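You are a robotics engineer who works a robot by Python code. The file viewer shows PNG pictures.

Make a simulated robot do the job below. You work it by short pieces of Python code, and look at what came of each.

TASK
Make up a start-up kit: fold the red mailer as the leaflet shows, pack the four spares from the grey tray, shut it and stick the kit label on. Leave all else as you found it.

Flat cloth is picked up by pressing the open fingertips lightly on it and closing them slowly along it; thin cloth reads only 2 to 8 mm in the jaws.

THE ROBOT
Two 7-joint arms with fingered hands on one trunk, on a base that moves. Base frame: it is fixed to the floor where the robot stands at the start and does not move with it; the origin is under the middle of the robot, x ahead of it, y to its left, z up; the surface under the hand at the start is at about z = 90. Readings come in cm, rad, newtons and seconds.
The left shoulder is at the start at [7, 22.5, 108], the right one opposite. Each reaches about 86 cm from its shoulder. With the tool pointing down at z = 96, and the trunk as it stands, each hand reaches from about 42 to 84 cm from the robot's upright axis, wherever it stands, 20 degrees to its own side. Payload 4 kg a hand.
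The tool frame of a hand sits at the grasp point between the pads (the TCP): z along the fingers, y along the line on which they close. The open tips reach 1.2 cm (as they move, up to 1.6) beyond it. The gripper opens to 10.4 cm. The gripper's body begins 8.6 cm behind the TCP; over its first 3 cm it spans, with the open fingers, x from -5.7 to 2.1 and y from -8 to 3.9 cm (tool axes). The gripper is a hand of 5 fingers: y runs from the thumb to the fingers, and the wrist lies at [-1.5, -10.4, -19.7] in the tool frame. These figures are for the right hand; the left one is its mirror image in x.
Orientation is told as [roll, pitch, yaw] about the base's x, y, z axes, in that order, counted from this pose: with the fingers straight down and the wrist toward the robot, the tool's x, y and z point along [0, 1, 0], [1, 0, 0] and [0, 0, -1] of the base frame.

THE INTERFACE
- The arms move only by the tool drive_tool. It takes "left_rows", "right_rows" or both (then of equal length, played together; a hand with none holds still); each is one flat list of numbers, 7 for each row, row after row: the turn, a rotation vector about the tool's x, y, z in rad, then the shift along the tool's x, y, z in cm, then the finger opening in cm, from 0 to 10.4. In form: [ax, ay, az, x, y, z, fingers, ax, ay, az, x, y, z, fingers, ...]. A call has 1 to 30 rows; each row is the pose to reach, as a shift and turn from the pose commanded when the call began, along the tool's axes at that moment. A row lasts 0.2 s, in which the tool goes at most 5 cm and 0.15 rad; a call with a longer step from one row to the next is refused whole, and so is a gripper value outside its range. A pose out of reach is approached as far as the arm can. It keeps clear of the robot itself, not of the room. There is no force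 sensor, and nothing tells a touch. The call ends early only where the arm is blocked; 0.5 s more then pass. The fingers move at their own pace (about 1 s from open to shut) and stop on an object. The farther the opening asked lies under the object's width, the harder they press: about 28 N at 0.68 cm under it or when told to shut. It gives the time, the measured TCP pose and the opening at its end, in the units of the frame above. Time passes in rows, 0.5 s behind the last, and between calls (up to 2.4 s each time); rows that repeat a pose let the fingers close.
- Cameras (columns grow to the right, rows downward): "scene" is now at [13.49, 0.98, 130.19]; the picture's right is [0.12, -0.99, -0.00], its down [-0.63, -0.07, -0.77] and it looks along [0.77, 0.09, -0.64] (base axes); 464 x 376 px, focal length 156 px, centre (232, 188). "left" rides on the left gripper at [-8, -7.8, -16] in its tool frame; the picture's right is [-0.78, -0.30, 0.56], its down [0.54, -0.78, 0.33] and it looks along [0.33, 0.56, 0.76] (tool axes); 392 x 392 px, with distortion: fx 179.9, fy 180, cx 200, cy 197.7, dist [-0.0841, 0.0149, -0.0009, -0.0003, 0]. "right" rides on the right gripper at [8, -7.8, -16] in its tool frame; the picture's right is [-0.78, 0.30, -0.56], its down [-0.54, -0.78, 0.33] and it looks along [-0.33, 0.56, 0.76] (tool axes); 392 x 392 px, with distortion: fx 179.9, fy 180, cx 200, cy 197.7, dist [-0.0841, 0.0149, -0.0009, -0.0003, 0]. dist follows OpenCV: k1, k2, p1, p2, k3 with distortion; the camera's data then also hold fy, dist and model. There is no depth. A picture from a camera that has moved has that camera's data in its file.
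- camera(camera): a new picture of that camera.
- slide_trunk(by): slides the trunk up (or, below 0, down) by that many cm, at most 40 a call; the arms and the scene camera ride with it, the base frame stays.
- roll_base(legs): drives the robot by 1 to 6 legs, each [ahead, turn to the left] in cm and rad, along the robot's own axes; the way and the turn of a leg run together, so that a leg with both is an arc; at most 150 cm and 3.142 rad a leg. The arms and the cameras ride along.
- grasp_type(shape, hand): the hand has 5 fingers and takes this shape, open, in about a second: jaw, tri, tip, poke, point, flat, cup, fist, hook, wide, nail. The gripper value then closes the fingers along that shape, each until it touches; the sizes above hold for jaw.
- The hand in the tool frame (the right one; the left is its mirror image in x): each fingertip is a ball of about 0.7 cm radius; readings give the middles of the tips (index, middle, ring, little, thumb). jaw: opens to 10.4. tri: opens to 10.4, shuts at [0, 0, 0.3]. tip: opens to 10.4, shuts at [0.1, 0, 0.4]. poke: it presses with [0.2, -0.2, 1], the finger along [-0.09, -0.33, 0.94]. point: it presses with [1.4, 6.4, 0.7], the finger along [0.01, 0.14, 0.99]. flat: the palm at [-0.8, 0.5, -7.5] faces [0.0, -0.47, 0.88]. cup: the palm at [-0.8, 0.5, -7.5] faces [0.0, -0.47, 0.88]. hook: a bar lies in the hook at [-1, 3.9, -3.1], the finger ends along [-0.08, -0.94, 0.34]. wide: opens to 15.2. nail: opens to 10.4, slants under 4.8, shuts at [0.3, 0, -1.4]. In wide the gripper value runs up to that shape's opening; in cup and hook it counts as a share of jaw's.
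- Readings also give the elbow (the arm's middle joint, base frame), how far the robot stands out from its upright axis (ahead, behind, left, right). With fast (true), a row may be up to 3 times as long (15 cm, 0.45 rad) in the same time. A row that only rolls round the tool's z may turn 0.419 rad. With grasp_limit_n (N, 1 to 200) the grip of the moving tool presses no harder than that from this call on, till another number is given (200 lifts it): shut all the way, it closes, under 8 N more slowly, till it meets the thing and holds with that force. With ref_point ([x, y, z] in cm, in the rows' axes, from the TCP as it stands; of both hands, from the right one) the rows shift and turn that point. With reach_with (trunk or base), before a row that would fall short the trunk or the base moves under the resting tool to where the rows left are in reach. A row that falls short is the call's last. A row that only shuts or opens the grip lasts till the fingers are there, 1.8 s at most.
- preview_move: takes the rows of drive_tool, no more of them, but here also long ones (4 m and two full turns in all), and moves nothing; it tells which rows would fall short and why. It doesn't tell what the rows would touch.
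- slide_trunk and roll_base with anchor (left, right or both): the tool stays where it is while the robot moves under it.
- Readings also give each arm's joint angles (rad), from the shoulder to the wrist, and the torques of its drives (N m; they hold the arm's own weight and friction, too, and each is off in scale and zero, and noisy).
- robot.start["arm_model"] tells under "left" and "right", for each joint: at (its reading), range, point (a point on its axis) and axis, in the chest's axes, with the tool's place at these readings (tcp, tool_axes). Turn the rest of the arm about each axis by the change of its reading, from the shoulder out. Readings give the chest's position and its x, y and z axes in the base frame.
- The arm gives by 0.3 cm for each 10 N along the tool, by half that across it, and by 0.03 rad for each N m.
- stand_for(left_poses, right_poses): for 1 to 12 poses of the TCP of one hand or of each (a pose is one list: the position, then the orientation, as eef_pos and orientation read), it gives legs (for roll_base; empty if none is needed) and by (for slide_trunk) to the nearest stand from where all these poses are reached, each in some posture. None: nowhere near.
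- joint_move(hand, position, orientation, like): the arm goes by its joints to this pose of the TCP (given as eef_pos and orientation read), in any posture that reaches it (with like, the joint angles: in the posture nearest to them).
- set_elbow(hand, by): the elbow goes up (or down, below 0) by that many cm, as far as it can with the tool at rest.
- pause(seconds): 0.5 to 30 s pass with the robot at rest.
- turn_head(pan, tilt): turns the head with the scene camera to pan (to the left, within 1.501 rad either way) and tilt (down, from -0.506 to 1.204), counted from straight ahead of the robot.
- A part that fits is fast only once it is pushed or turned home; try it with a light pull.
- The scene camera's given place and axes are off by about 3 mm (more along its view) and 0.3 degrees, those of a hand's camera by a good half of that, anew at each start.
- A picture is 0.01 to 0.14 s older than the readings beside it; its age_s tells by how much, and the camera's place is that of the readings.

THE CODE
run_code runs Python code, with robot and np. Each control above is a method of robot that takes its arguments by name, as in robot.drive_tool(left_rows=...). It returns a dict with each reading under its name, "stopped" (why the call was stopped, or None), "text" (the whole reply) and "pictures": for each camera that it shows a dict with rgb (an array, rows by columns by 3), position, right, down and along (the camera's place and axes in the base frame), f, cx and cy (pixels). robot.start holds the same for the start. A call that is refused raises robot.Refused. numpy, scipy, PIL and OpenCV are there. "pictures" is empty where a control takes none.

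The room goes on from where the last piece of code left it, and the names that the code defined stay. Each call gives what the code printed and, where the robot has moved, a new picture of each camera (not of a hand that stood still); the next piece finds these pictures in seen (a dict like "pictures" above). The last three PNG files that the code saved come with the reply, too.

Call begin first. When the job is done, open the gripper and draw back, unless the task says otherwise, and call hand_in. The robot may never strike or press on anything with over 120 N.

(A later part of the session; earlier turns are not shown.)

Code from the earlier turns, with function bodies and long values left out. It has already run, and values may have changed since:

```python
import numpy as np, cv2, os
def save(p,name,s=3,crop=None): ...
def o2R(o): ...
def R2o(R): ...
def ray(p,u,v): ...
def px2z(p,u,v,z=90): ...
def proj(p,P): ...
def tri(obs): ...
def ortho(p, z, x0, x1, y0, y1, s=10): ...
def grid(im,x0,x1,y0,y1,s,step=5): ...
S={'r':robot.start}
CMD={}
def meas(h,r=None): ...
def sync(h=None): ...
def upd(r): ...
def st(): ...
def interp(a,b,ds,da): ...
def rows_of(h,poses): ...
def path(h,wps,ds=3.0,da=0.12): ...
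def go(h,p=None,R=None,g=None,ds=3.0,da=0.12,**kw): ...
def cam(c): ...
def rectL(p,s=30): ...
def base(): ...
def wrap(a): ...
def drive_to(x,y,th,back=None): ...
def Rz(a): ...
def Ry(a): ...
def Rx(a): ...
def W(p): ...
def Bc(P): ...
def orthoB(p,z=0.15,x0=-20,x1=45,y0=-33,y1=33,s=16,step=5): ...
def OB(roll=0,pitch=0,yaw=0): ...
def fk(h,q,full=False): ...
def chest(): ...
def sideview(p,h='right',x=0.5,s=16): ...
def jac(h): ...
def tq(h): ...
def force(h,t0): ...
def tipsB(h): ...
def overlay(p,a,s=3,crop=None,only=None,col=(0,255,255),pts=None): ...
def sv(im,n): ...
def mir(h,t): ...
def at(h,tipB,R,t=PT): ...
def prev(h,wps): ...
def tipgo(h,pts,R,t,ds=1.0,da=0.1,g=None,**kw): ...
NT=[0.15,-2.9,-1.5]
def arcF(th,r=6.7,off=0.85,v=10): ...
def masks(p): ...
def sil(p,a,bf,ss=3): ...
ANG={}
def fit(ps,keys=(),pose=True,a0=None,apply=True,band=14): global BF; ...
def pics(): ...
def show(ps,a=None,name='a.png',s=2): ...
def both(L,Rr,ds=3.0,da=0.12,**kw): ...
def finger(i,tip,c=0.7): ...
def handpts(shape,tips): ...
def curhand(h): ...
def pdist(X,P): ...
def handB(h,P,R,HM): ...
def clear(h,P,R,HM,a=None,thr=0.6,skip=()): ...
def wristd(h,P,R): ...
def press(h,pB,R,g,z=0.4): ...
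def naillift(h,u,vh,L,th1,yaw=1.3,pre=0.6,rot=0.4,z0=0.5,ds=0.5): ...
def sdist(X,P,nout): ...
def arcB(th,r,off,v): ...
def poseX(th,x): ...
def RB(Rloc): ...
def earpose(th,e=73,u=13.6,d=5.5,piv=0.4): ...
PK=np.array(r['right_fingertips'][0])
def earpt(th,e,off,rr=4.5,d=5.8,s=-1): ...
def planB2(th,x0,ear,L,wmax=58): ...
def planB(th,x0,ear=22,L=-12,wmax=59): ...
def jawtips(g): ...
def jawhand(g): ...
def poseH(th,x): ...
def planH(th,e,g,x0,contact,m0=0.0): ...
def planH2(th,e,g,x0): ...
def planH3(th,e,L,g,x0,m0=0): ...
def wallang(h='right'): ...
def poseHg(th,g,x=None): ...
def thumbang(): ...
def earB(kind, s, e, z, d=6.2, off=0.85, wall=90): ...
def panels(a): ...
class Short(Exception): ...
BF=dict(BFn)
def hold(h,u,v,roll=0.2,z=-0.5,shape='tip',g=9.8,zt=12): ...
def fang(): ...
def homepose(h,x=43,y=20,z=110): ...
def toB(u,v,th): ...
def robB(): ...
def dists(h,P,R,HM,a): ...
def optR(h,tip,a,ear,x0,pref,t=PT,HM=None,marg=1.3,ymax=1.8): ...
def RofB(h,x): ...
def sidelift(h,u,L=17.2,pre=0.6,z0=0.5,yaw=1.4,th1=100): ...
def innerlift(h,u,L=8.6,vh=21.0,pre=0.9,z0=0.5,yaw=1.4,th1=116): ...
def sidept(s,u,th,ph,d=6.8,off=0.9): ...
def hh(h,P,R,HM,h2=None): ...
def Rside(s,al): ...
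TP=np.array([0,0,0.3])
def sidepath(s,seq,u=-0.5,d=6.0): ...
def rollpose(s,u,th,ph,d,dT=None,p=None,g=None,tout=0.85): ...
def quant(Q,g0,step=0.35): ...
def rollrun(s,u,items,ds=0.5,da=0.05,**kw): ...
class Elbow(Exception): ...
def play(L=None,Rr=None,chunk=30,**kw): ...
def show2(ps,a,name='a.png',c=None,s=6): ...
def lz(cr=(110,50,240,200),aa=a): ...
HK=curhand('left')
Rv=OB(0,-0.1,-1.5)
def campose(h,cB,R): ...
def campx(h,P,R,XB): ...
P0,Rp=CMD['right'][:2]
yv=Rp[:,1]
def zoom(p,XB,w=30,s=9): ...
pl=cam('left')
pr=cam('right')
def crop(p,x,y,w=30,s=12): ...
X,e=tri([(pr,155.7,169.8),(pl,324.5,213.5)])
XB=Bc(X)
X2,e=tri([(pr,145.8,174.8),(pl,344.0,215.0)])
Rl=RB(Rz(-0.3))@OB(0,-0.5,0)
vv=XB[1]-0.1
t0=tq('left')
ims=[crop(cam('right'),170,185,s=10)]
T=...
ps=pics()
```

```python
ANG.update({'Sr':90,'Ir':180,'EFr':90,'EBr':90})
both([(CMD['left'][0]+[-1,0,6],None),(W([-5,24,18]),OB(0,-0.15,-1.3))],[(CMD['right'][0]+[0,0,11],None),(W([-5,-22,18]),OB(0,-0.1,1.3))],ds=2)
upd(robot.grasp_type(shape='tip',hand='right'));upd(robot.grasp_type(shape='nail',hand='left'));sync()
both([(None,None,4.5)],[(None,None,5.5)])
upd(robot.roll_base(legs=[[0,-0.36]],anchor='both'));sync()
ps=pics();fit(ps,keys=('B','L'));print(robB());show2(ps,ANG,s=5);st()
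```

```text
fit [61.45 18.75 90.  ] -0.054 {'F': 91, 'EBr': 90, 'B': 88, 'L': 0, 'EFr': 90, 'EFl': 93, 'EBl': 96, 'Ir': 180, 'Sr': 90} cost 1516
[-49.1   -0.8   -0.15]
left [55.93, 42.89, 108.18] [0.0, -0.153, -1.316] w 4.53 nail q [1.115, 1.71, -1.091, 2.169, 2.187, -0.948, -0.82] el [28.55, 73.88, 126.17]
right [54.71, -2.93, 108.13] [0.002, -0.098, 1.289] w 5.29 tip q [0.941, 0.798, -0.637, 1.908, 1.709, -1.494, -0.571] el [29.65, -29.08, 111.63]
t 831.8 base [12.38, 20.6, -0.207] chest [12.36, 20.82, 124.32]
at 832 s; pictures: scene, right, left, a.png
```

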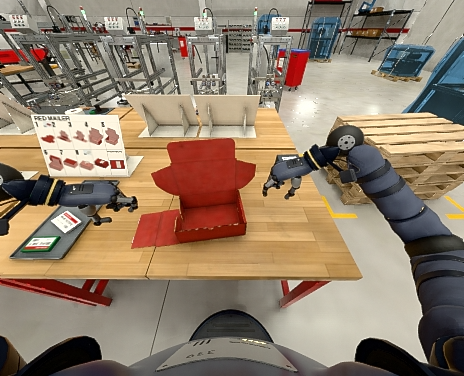

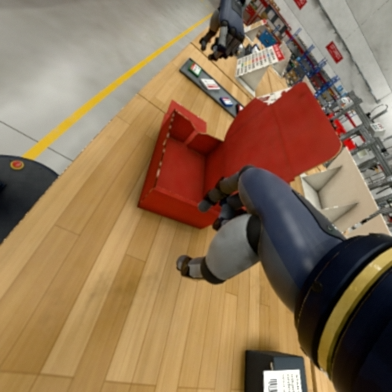

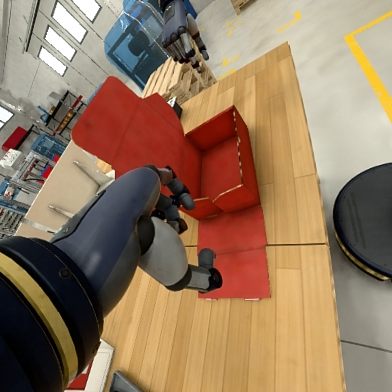

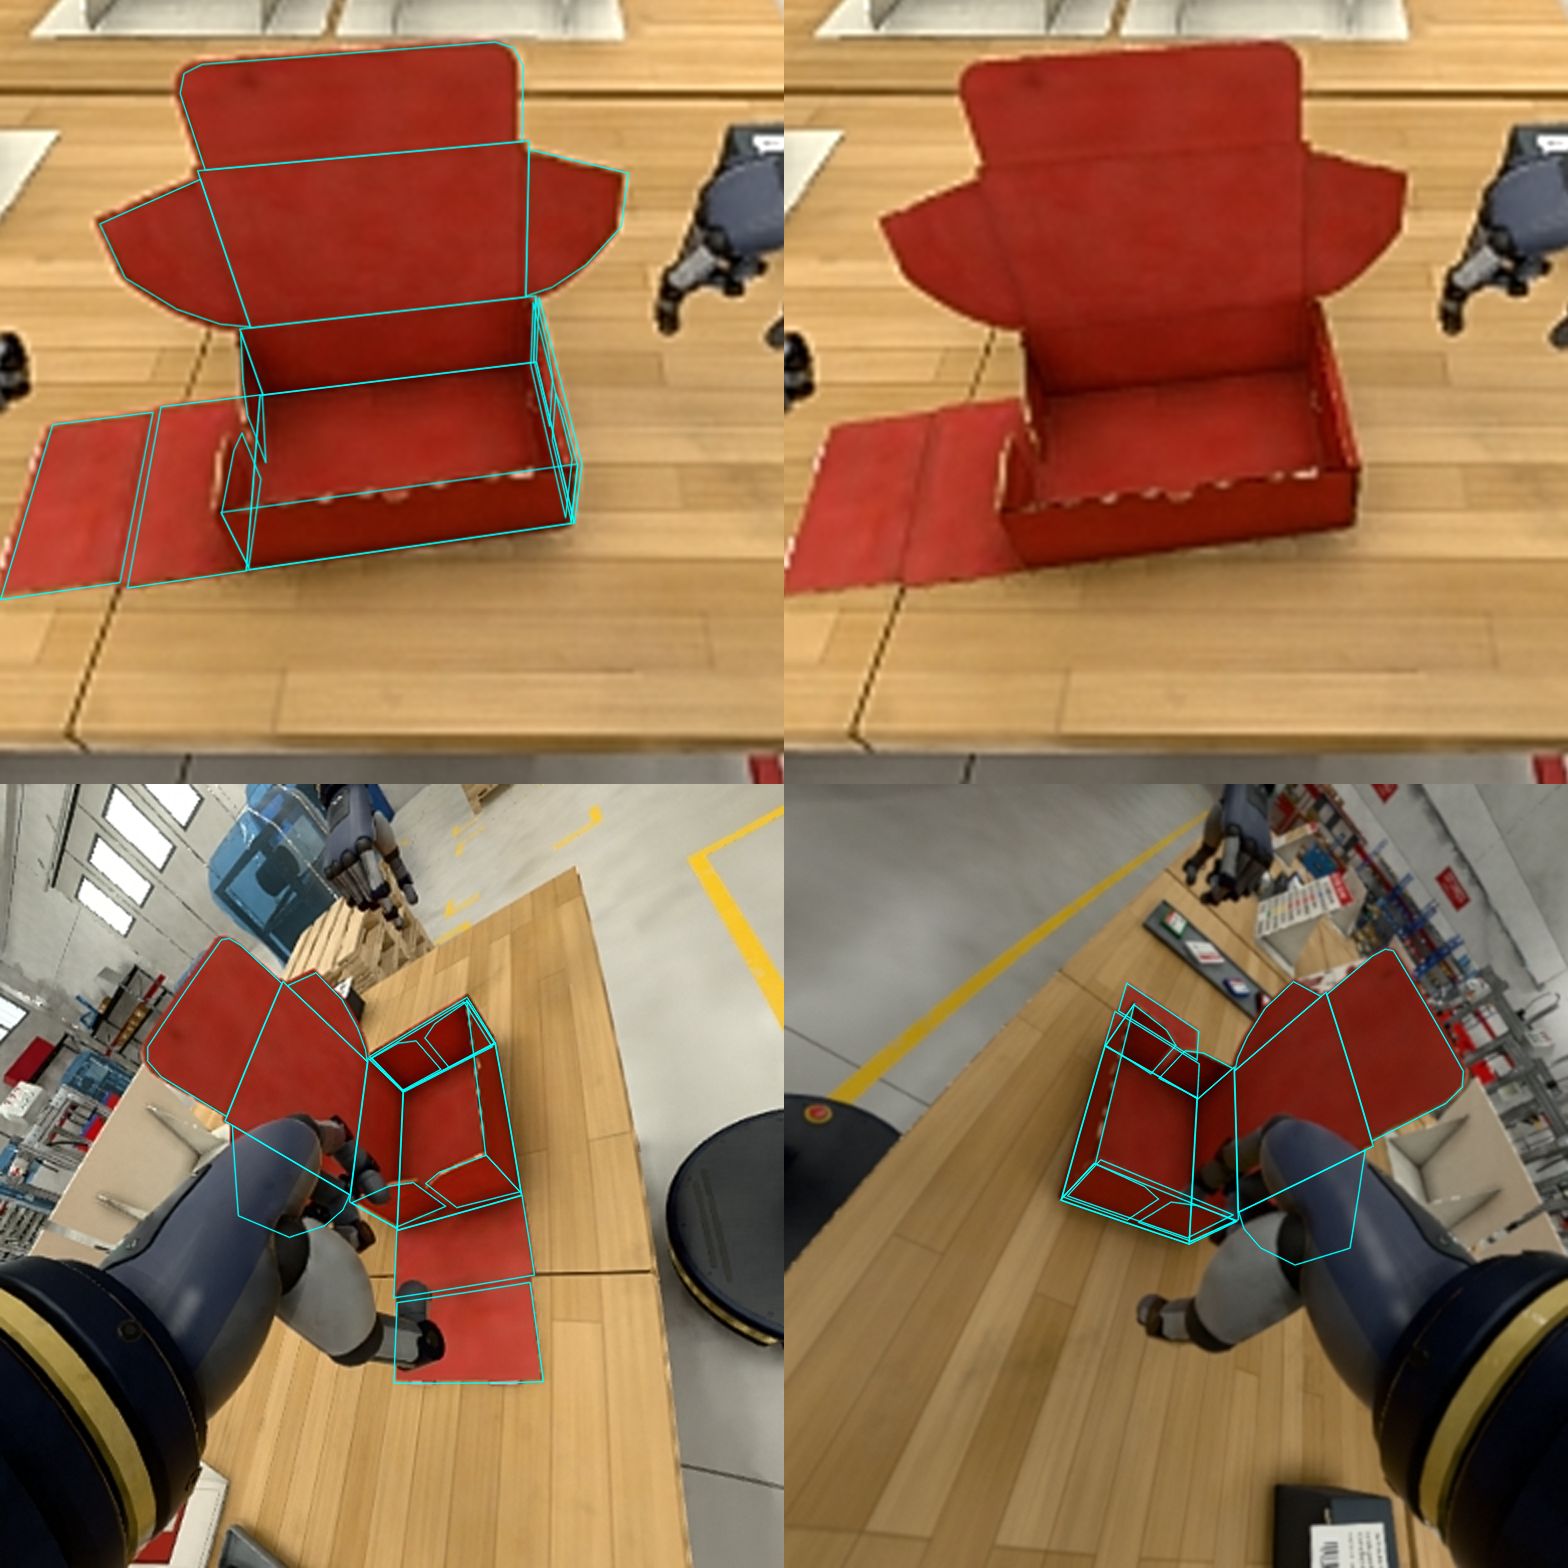

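```python
ANG['EFl']=88
Rh=RB(Ry(-0.2))@OB(0,0,1.57);HTr=curhand('right')
print(clear('right',W([-0.3,-4.6,1.3]),Rh,HTr,thr=1.5))
go('right',W([-1.3,-4.6,15]),Rh);go('right',W([-0.3,-4.6,2.4]),ds=2);t0=tq('right');go('right',W([-0.3,-4.6,-0.2]),ds=0.7)
print(np.round(force('right',t0),1),np.round(tipsB('right')[[0,4]],1).tolist())
pts,Rs,ths=innerlift('left',-1)
print(S['r']['left_fingertips'][4])
tipgo('left',[[-1,31.5,8],[-1,31.2,1.6]],Rs[0],NT,ds=2);print(S['r']['left_elbow'])
t0=tq('left')
for v in (31.1,30.4,30.0,29.6,29.2):
    tipgo('left',[[-1,v,0.5]],Rs[0],NT,ds=0.5);F=force('left',t0)
    print(v,np.round(tipsB('left')[4],2),np.round(F,1))
    if F[1]>9: break
p=cam('left');sv(overlay(p,ANG,3),'a.png')
```

```text
base/idxD:-0.1 base/thD:0 table/idxD:0.1 table/thD:0.2 base/idxM:1.2 table/idxM:1.4
right err [ 0.1  -0.06  1.71] 0.018
[-7.5 -4.7 32.8] [[-0.0, -1.4, 1.2], [-0.0, -8.3, 1.2]]
[-0.12, -3.05, -1.44]
[36.63, 71.86, 119.64]
31.1 [-1.18 31.19  0.73] [-1.7  1.3  9. ]
30.4 [-1.02 30.65  0.69] [-0.6  3.6  7.5]
30.0 [-1.04 30.23  0.77] [0.2 2.9 7.2]
29.6 [-1.16 29.87  0.82] [0.6 5.9 8. ]
29.2 [-1.   29.9   0.73] [-0.9 12.6 11.7]
at 844 s; pictures: scene, right, left, a.png
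```

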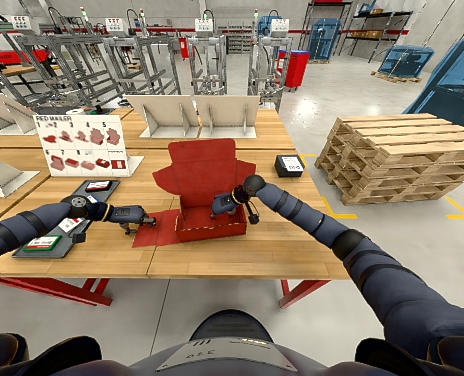

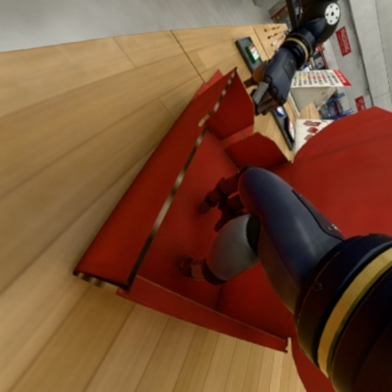

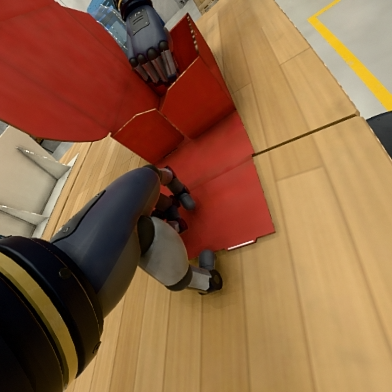

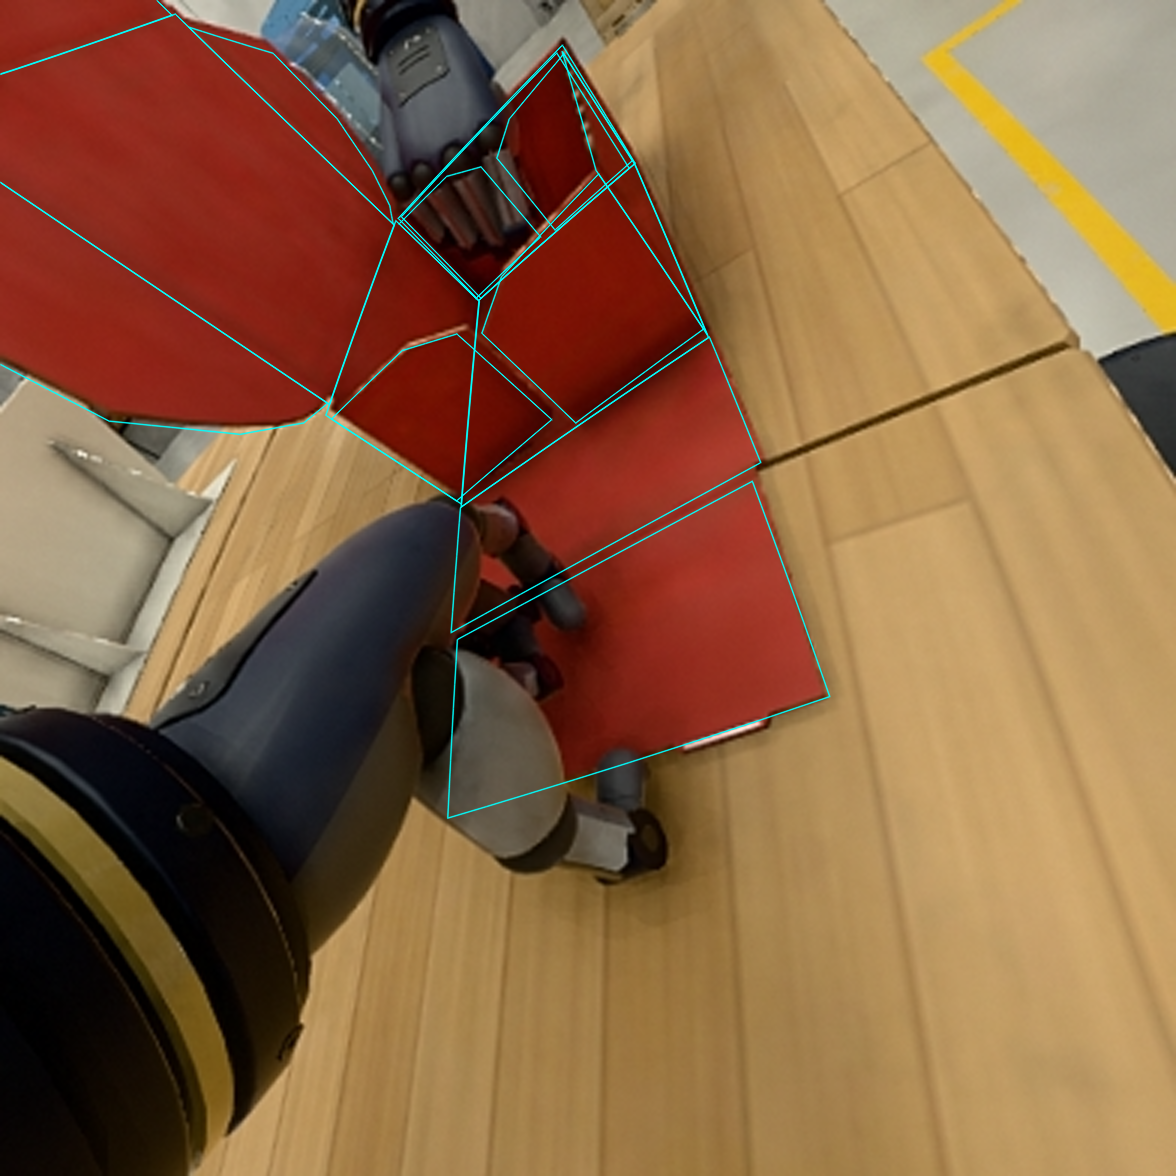

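```python
def innerlift(h,u,L=8.6,vh=21.0,pre=0.9,z0=0.5,yaw=1.4,th1=76):
    s=1 if h=='left' else -1
    pts=[[u,s*(vh+L+1.6),z0],[u,s*(vh+L+0.8-pre),z0]];Rb=OB(0,-0.12,-s*yaw);Rs=[Rb]*2;ths=[0,0]
    for th in list(np.arange(4,th1+0.1,4)):
        t=np.radians(th);b=np.radians(np.interp(th,[0,45],[0,20]));rr=L-pre
        zc=np.interp(th,[0,16],[0.3,0.6])
        pts.append([u,s*(vh+rr*np.cos(t)+0.8*np.cos(b)-zc*np.sin(b)),0.2+rr*np.sin(t)+zc*np.cos(b)+0.8*np.sin(b)]);Rs.append(RB(Rx(s*b))@Rb);ths.append(th)
    return pts,Rs,ths
pts,Rs,ths=innerlift('left',-1,vh=20.55)
Q=path('left',[(at('left',q,Rq,NT),Rq,None) for q,Rq in zip(pts[1:],Rs[1:])],0.7,0.1);print(len(Q))
play(Q,None)
print(np.round(tipsB('left')[4],2),np.round(pts[-1],2))
a=dict(ANG);a['Il']=76
ps=pics();show2(ps,a,c=[0,12,6],s=5)
```

```text
20
[-1.   23.11  9.05] [-1.   22.96  8.51]
at 849 s; pictures: scene, left, a.png
```

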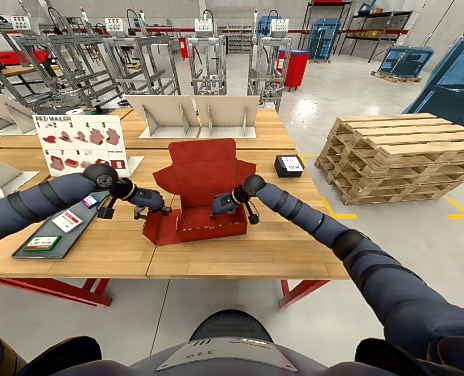

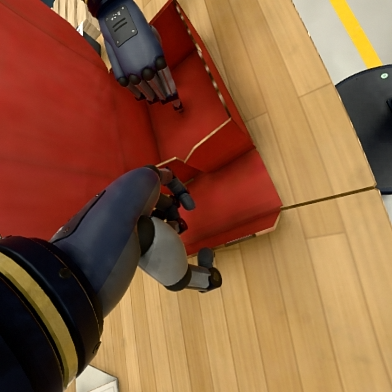

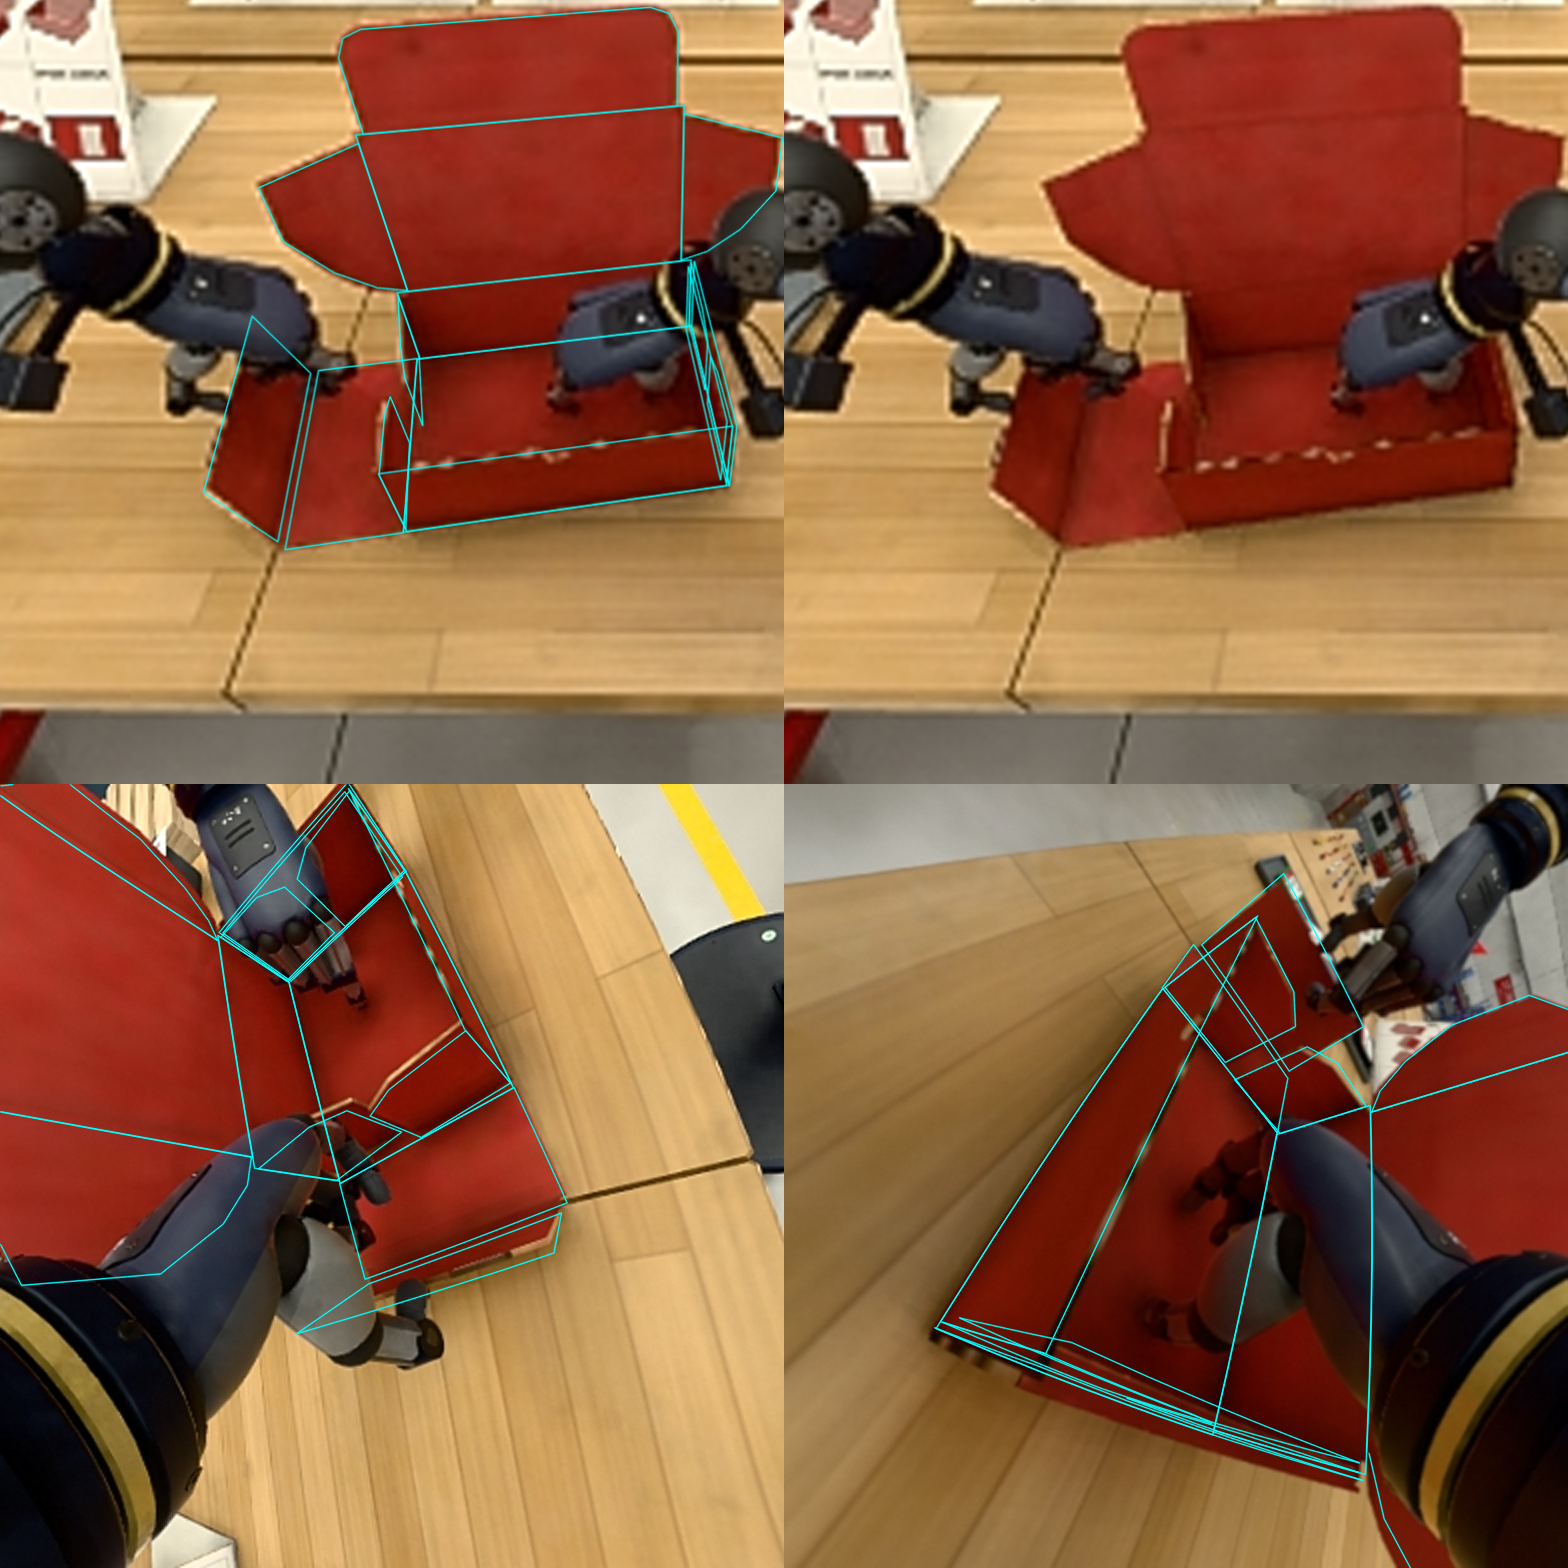

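```python
Rq=RB(Rx(np.radians(12)))@OB(0,-0.12,-1.4)
tipgo('left',[[-1,22.3,8.6],[-1,21.7,8.65]],Rq,NT,ds=0.5)
tipgo('left',[[-1,23,9.5],[-1,24,11.5]],Rq,NT,ds=0.6)
go('left',W([-2,27,16]),OB(0,-0.4,-1.5))
upd(robot.grasp_type(shape='tri',hand='left'));sync('left');go('left',g=5)
BF['o']=BF['o']+Rz(BF['a'])@np.array([0,-0.3,0])
ANG['Il']=55;ANG['Sl']=1
ps=pics();fit(ps[:2],keys=('Il',),pose=False);show2(ps,ANG,c=[0,12,6],s=5);print(S['r']['left_elbow'])
```

```text
fit [61.43 18.45 90.  ] -0.054 {'F': 91, 'EBr': 90, 'B': 88, 'L': 0, 'EFr': 90, 'EFl': 88, 'EBl': 96, 'Ir': 180, 'Sr': 90, 'Il': 43, 'Sl': 1} cost 774
[33.36, 72.9, 123.39]
at 857 s; pictures: scene, left, a.png
```

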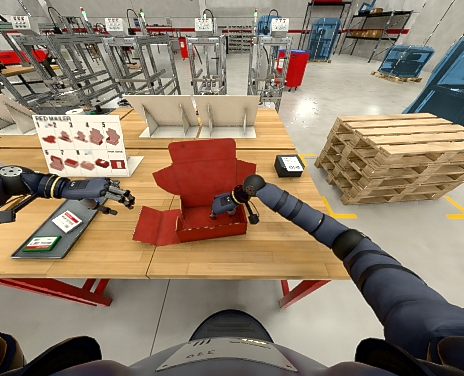

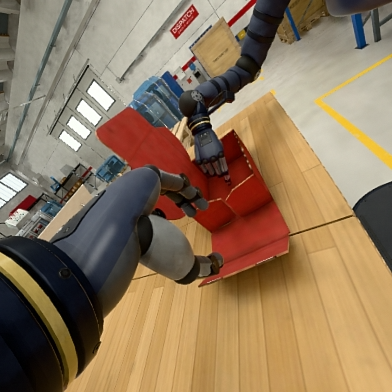

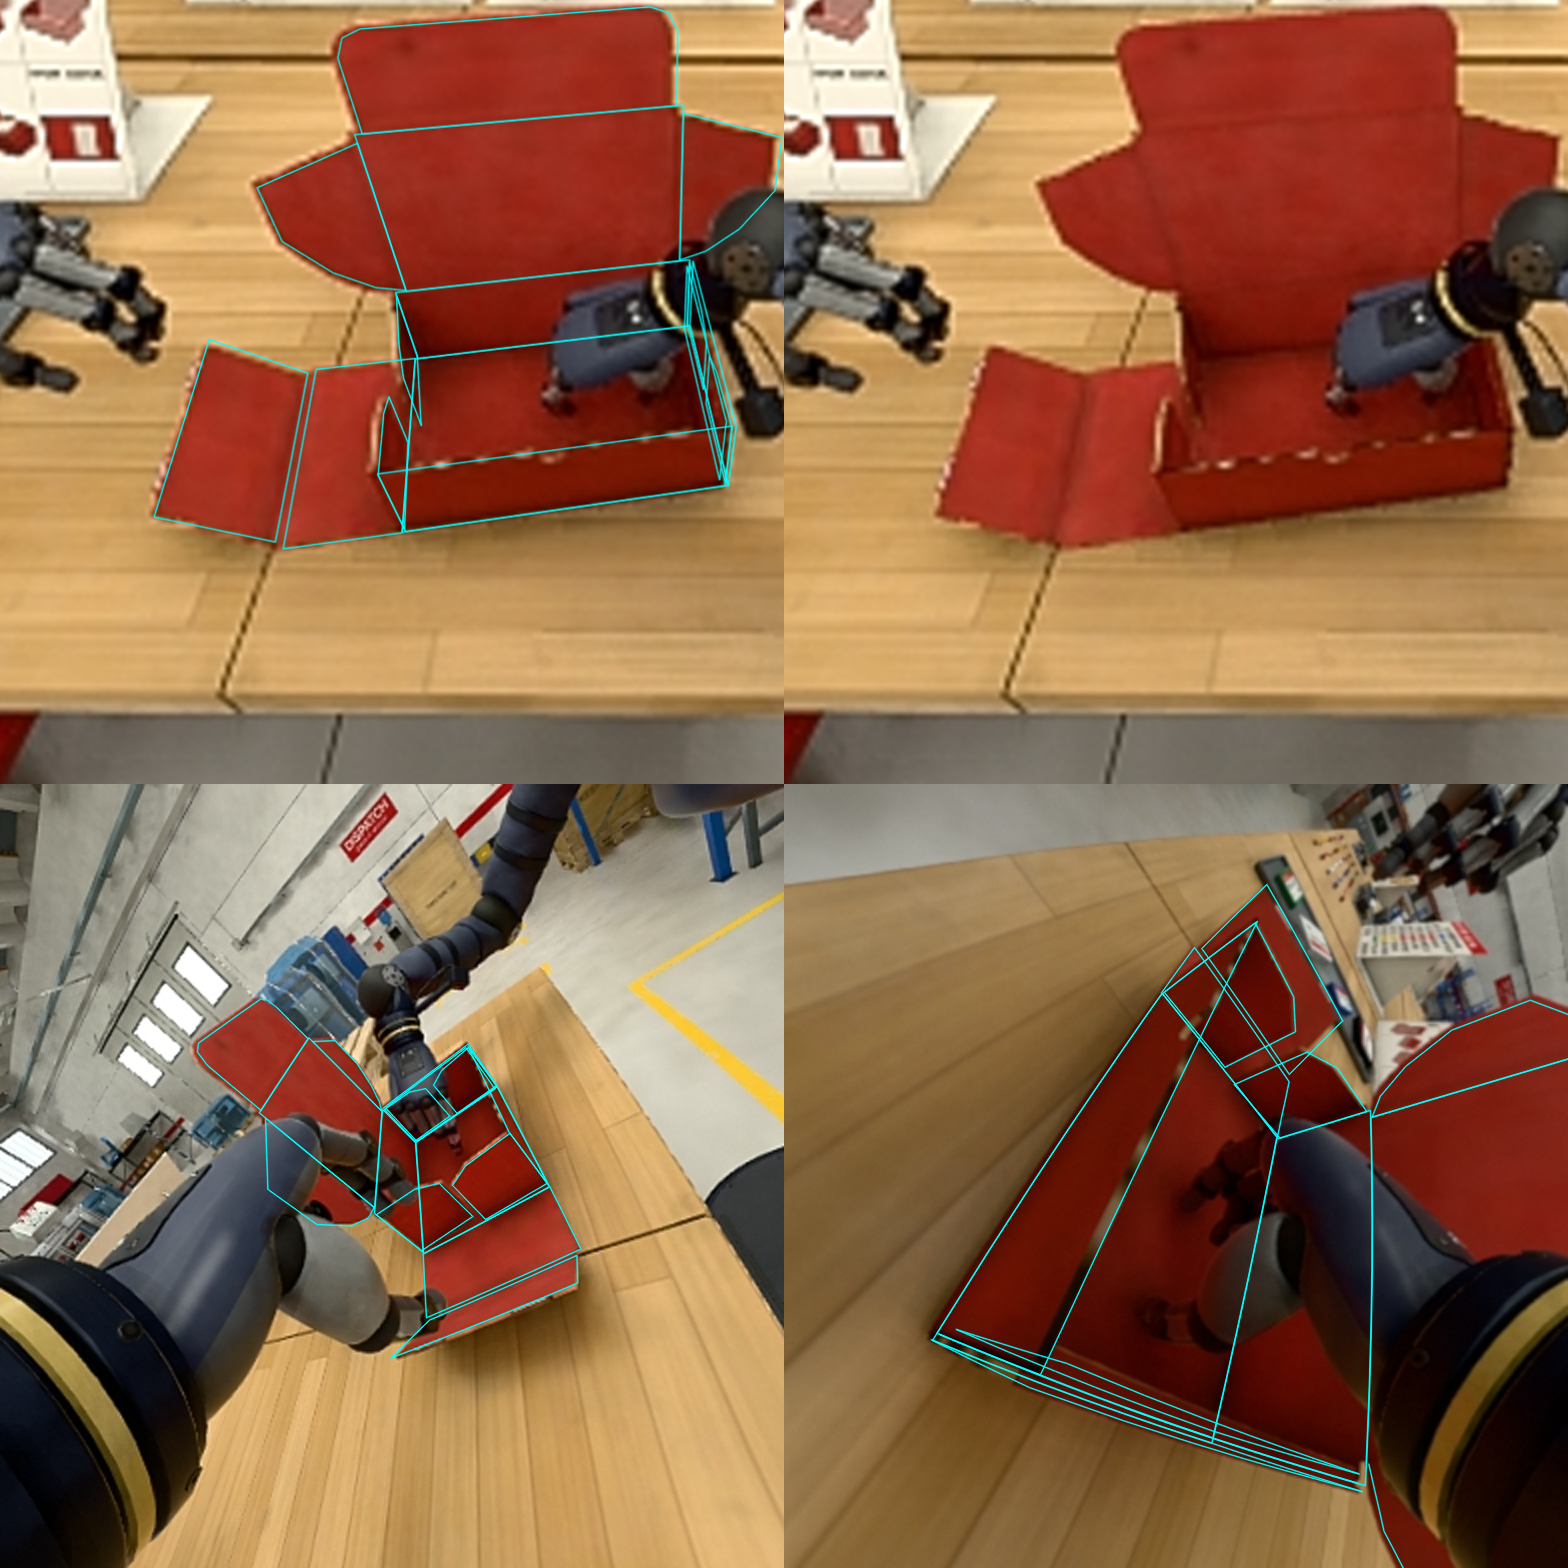

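```python
go('left',g=6);HL=curhand('left');Rj=Rside(1,60)
for d in (12,10,8,6.2):
    q=sidept(1,-0.5,1,46,d=d,off=0);P=at('left',q,Rj,TP);print(d,np.round(q,1),wristd('left',P,Rj),clear('left',P,Rj,HL,thr=1.2))
tipgo('left',[sidept(1,-0.5,1,46,d=12,off=0)],Rj,TP,ds=1.5,da=0.06,chunk=6);print(S['r']['left_elbow'])
tipgo('left',[sidept(1,-0.5,1,46,d=6.2,off=0)],Rj,TP,ds=1,chunk=3);print(S['r']['left_elbow'])
tipgo('left',[sidept(1,-0.5,1,54,d=6.1,off=0)],Rj,TP,ds=0.5,g=3.5)
go('left',g=1.5);tipgo('left',[sidept(1,-0.5,1,58,d=6.0,off=0)],Rj,TP,ds=0.5);go('left',g=0,grasp_limit_n=15)
print(S['r']['left_width'],np.round(tipsB('left'),1).tolist())
seq=[(th,np.interp(th,[0,20,45,70,88],[58,56,52,45,40])) for th in list(range(5,88,5))+[88]]
pts,Rs=sidepath(1,seq)
tipgo('left',pts[:9],Rs[:9],TP,ds=0.7,da=0.06)
a=dict(ANG);a['Sl'],a['Il']=seq[8]
ps=pics();show2(ps,a,c=[0,12,6],s=5)
```

```text
12 [-0.5 29.4  9.4] 50.3 
10 [-0.5 28.1  7.9] 50.0 
8 [-0.5 26.7  6.4] 49.7 
6.2 [-0.5 25.5  5.1] 49.5 
[35.96, 72.1, 120.76]
[37.57, 71.14, 119.07]
left err [-0.63 -0.01 -0.02] 0.005
left err [-0.64  0.02 -0.03] 0.004
0.11 [[-1.6, 23.8, 5.8], [0.1, 23.8, 5.9], [1.6, 27.8, 10.6], [2.9, 28.2, 11.0], [-0.8, 25.1, 5.2]]
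at 869 s; pictures: scene, left, a.png
```

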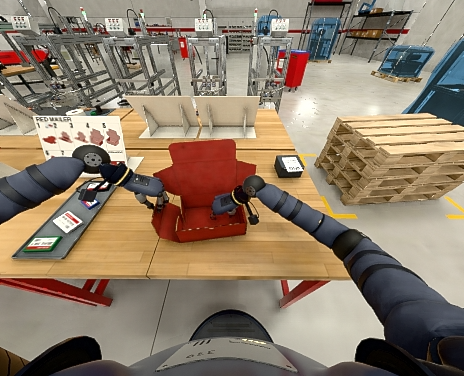

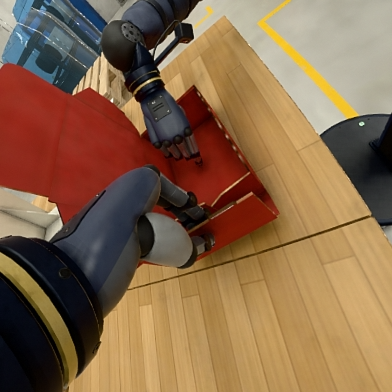

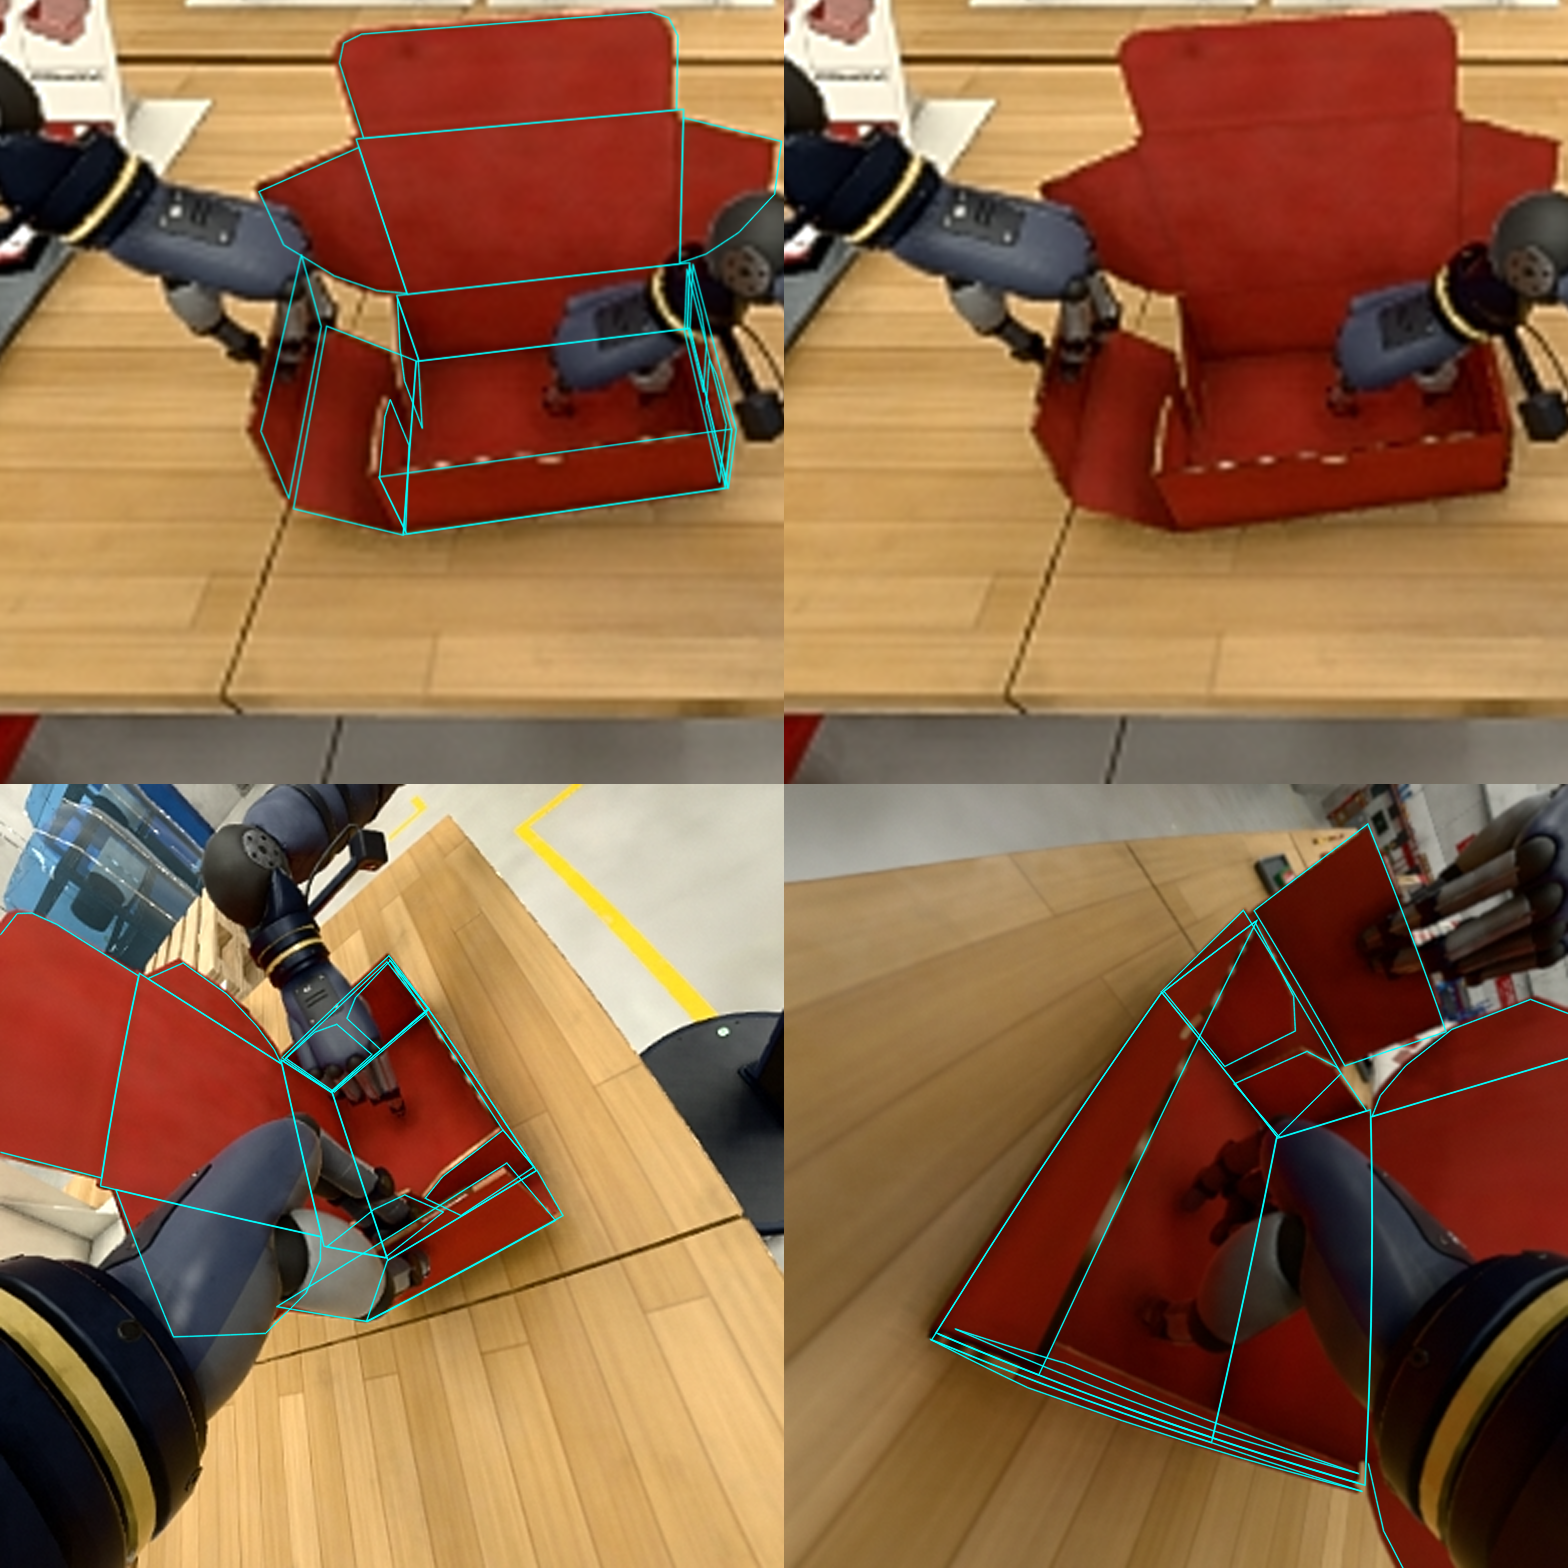

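```python
tipgo('left',pts[9:],Rs[9:],TP,ds=0.7,da=0.06)
p2,R2=sidepath(1,[(91,42),(92,43)])
tipgo('left',p2,R2,TP,ds=0.4,da=0.06)
pA=pics();a=dict(ANG);a['Sl'],a['Il']=90,44
show2(pA,a,'b.png',c=[0,8,8],s=5)
p2,R2=sidepath(1,[(85,44),(75,45),(65,46),(60,47)])
tipgo('left',p2,R2,TP,ds=1,da=0.1)
go('left',g=4.5)
tipgo('left',[sidept(1,-0.5,60,47,d=12,off=0),[-3,22,22]],[R2[-1],OB(0,-0.3,-1.5)],TP,ds=1.5)
upd(robot.grasp_type(shape='jaw',hand='left'));sync('left');go('left',g=9)
ANG['Sl'],ANG['Il']=57,50
ps=pics();show2(ps,ANG,c=[0,8,8],s=5)
```

```text
at 882 s; pictures: scene, left, b.png, a.png
```

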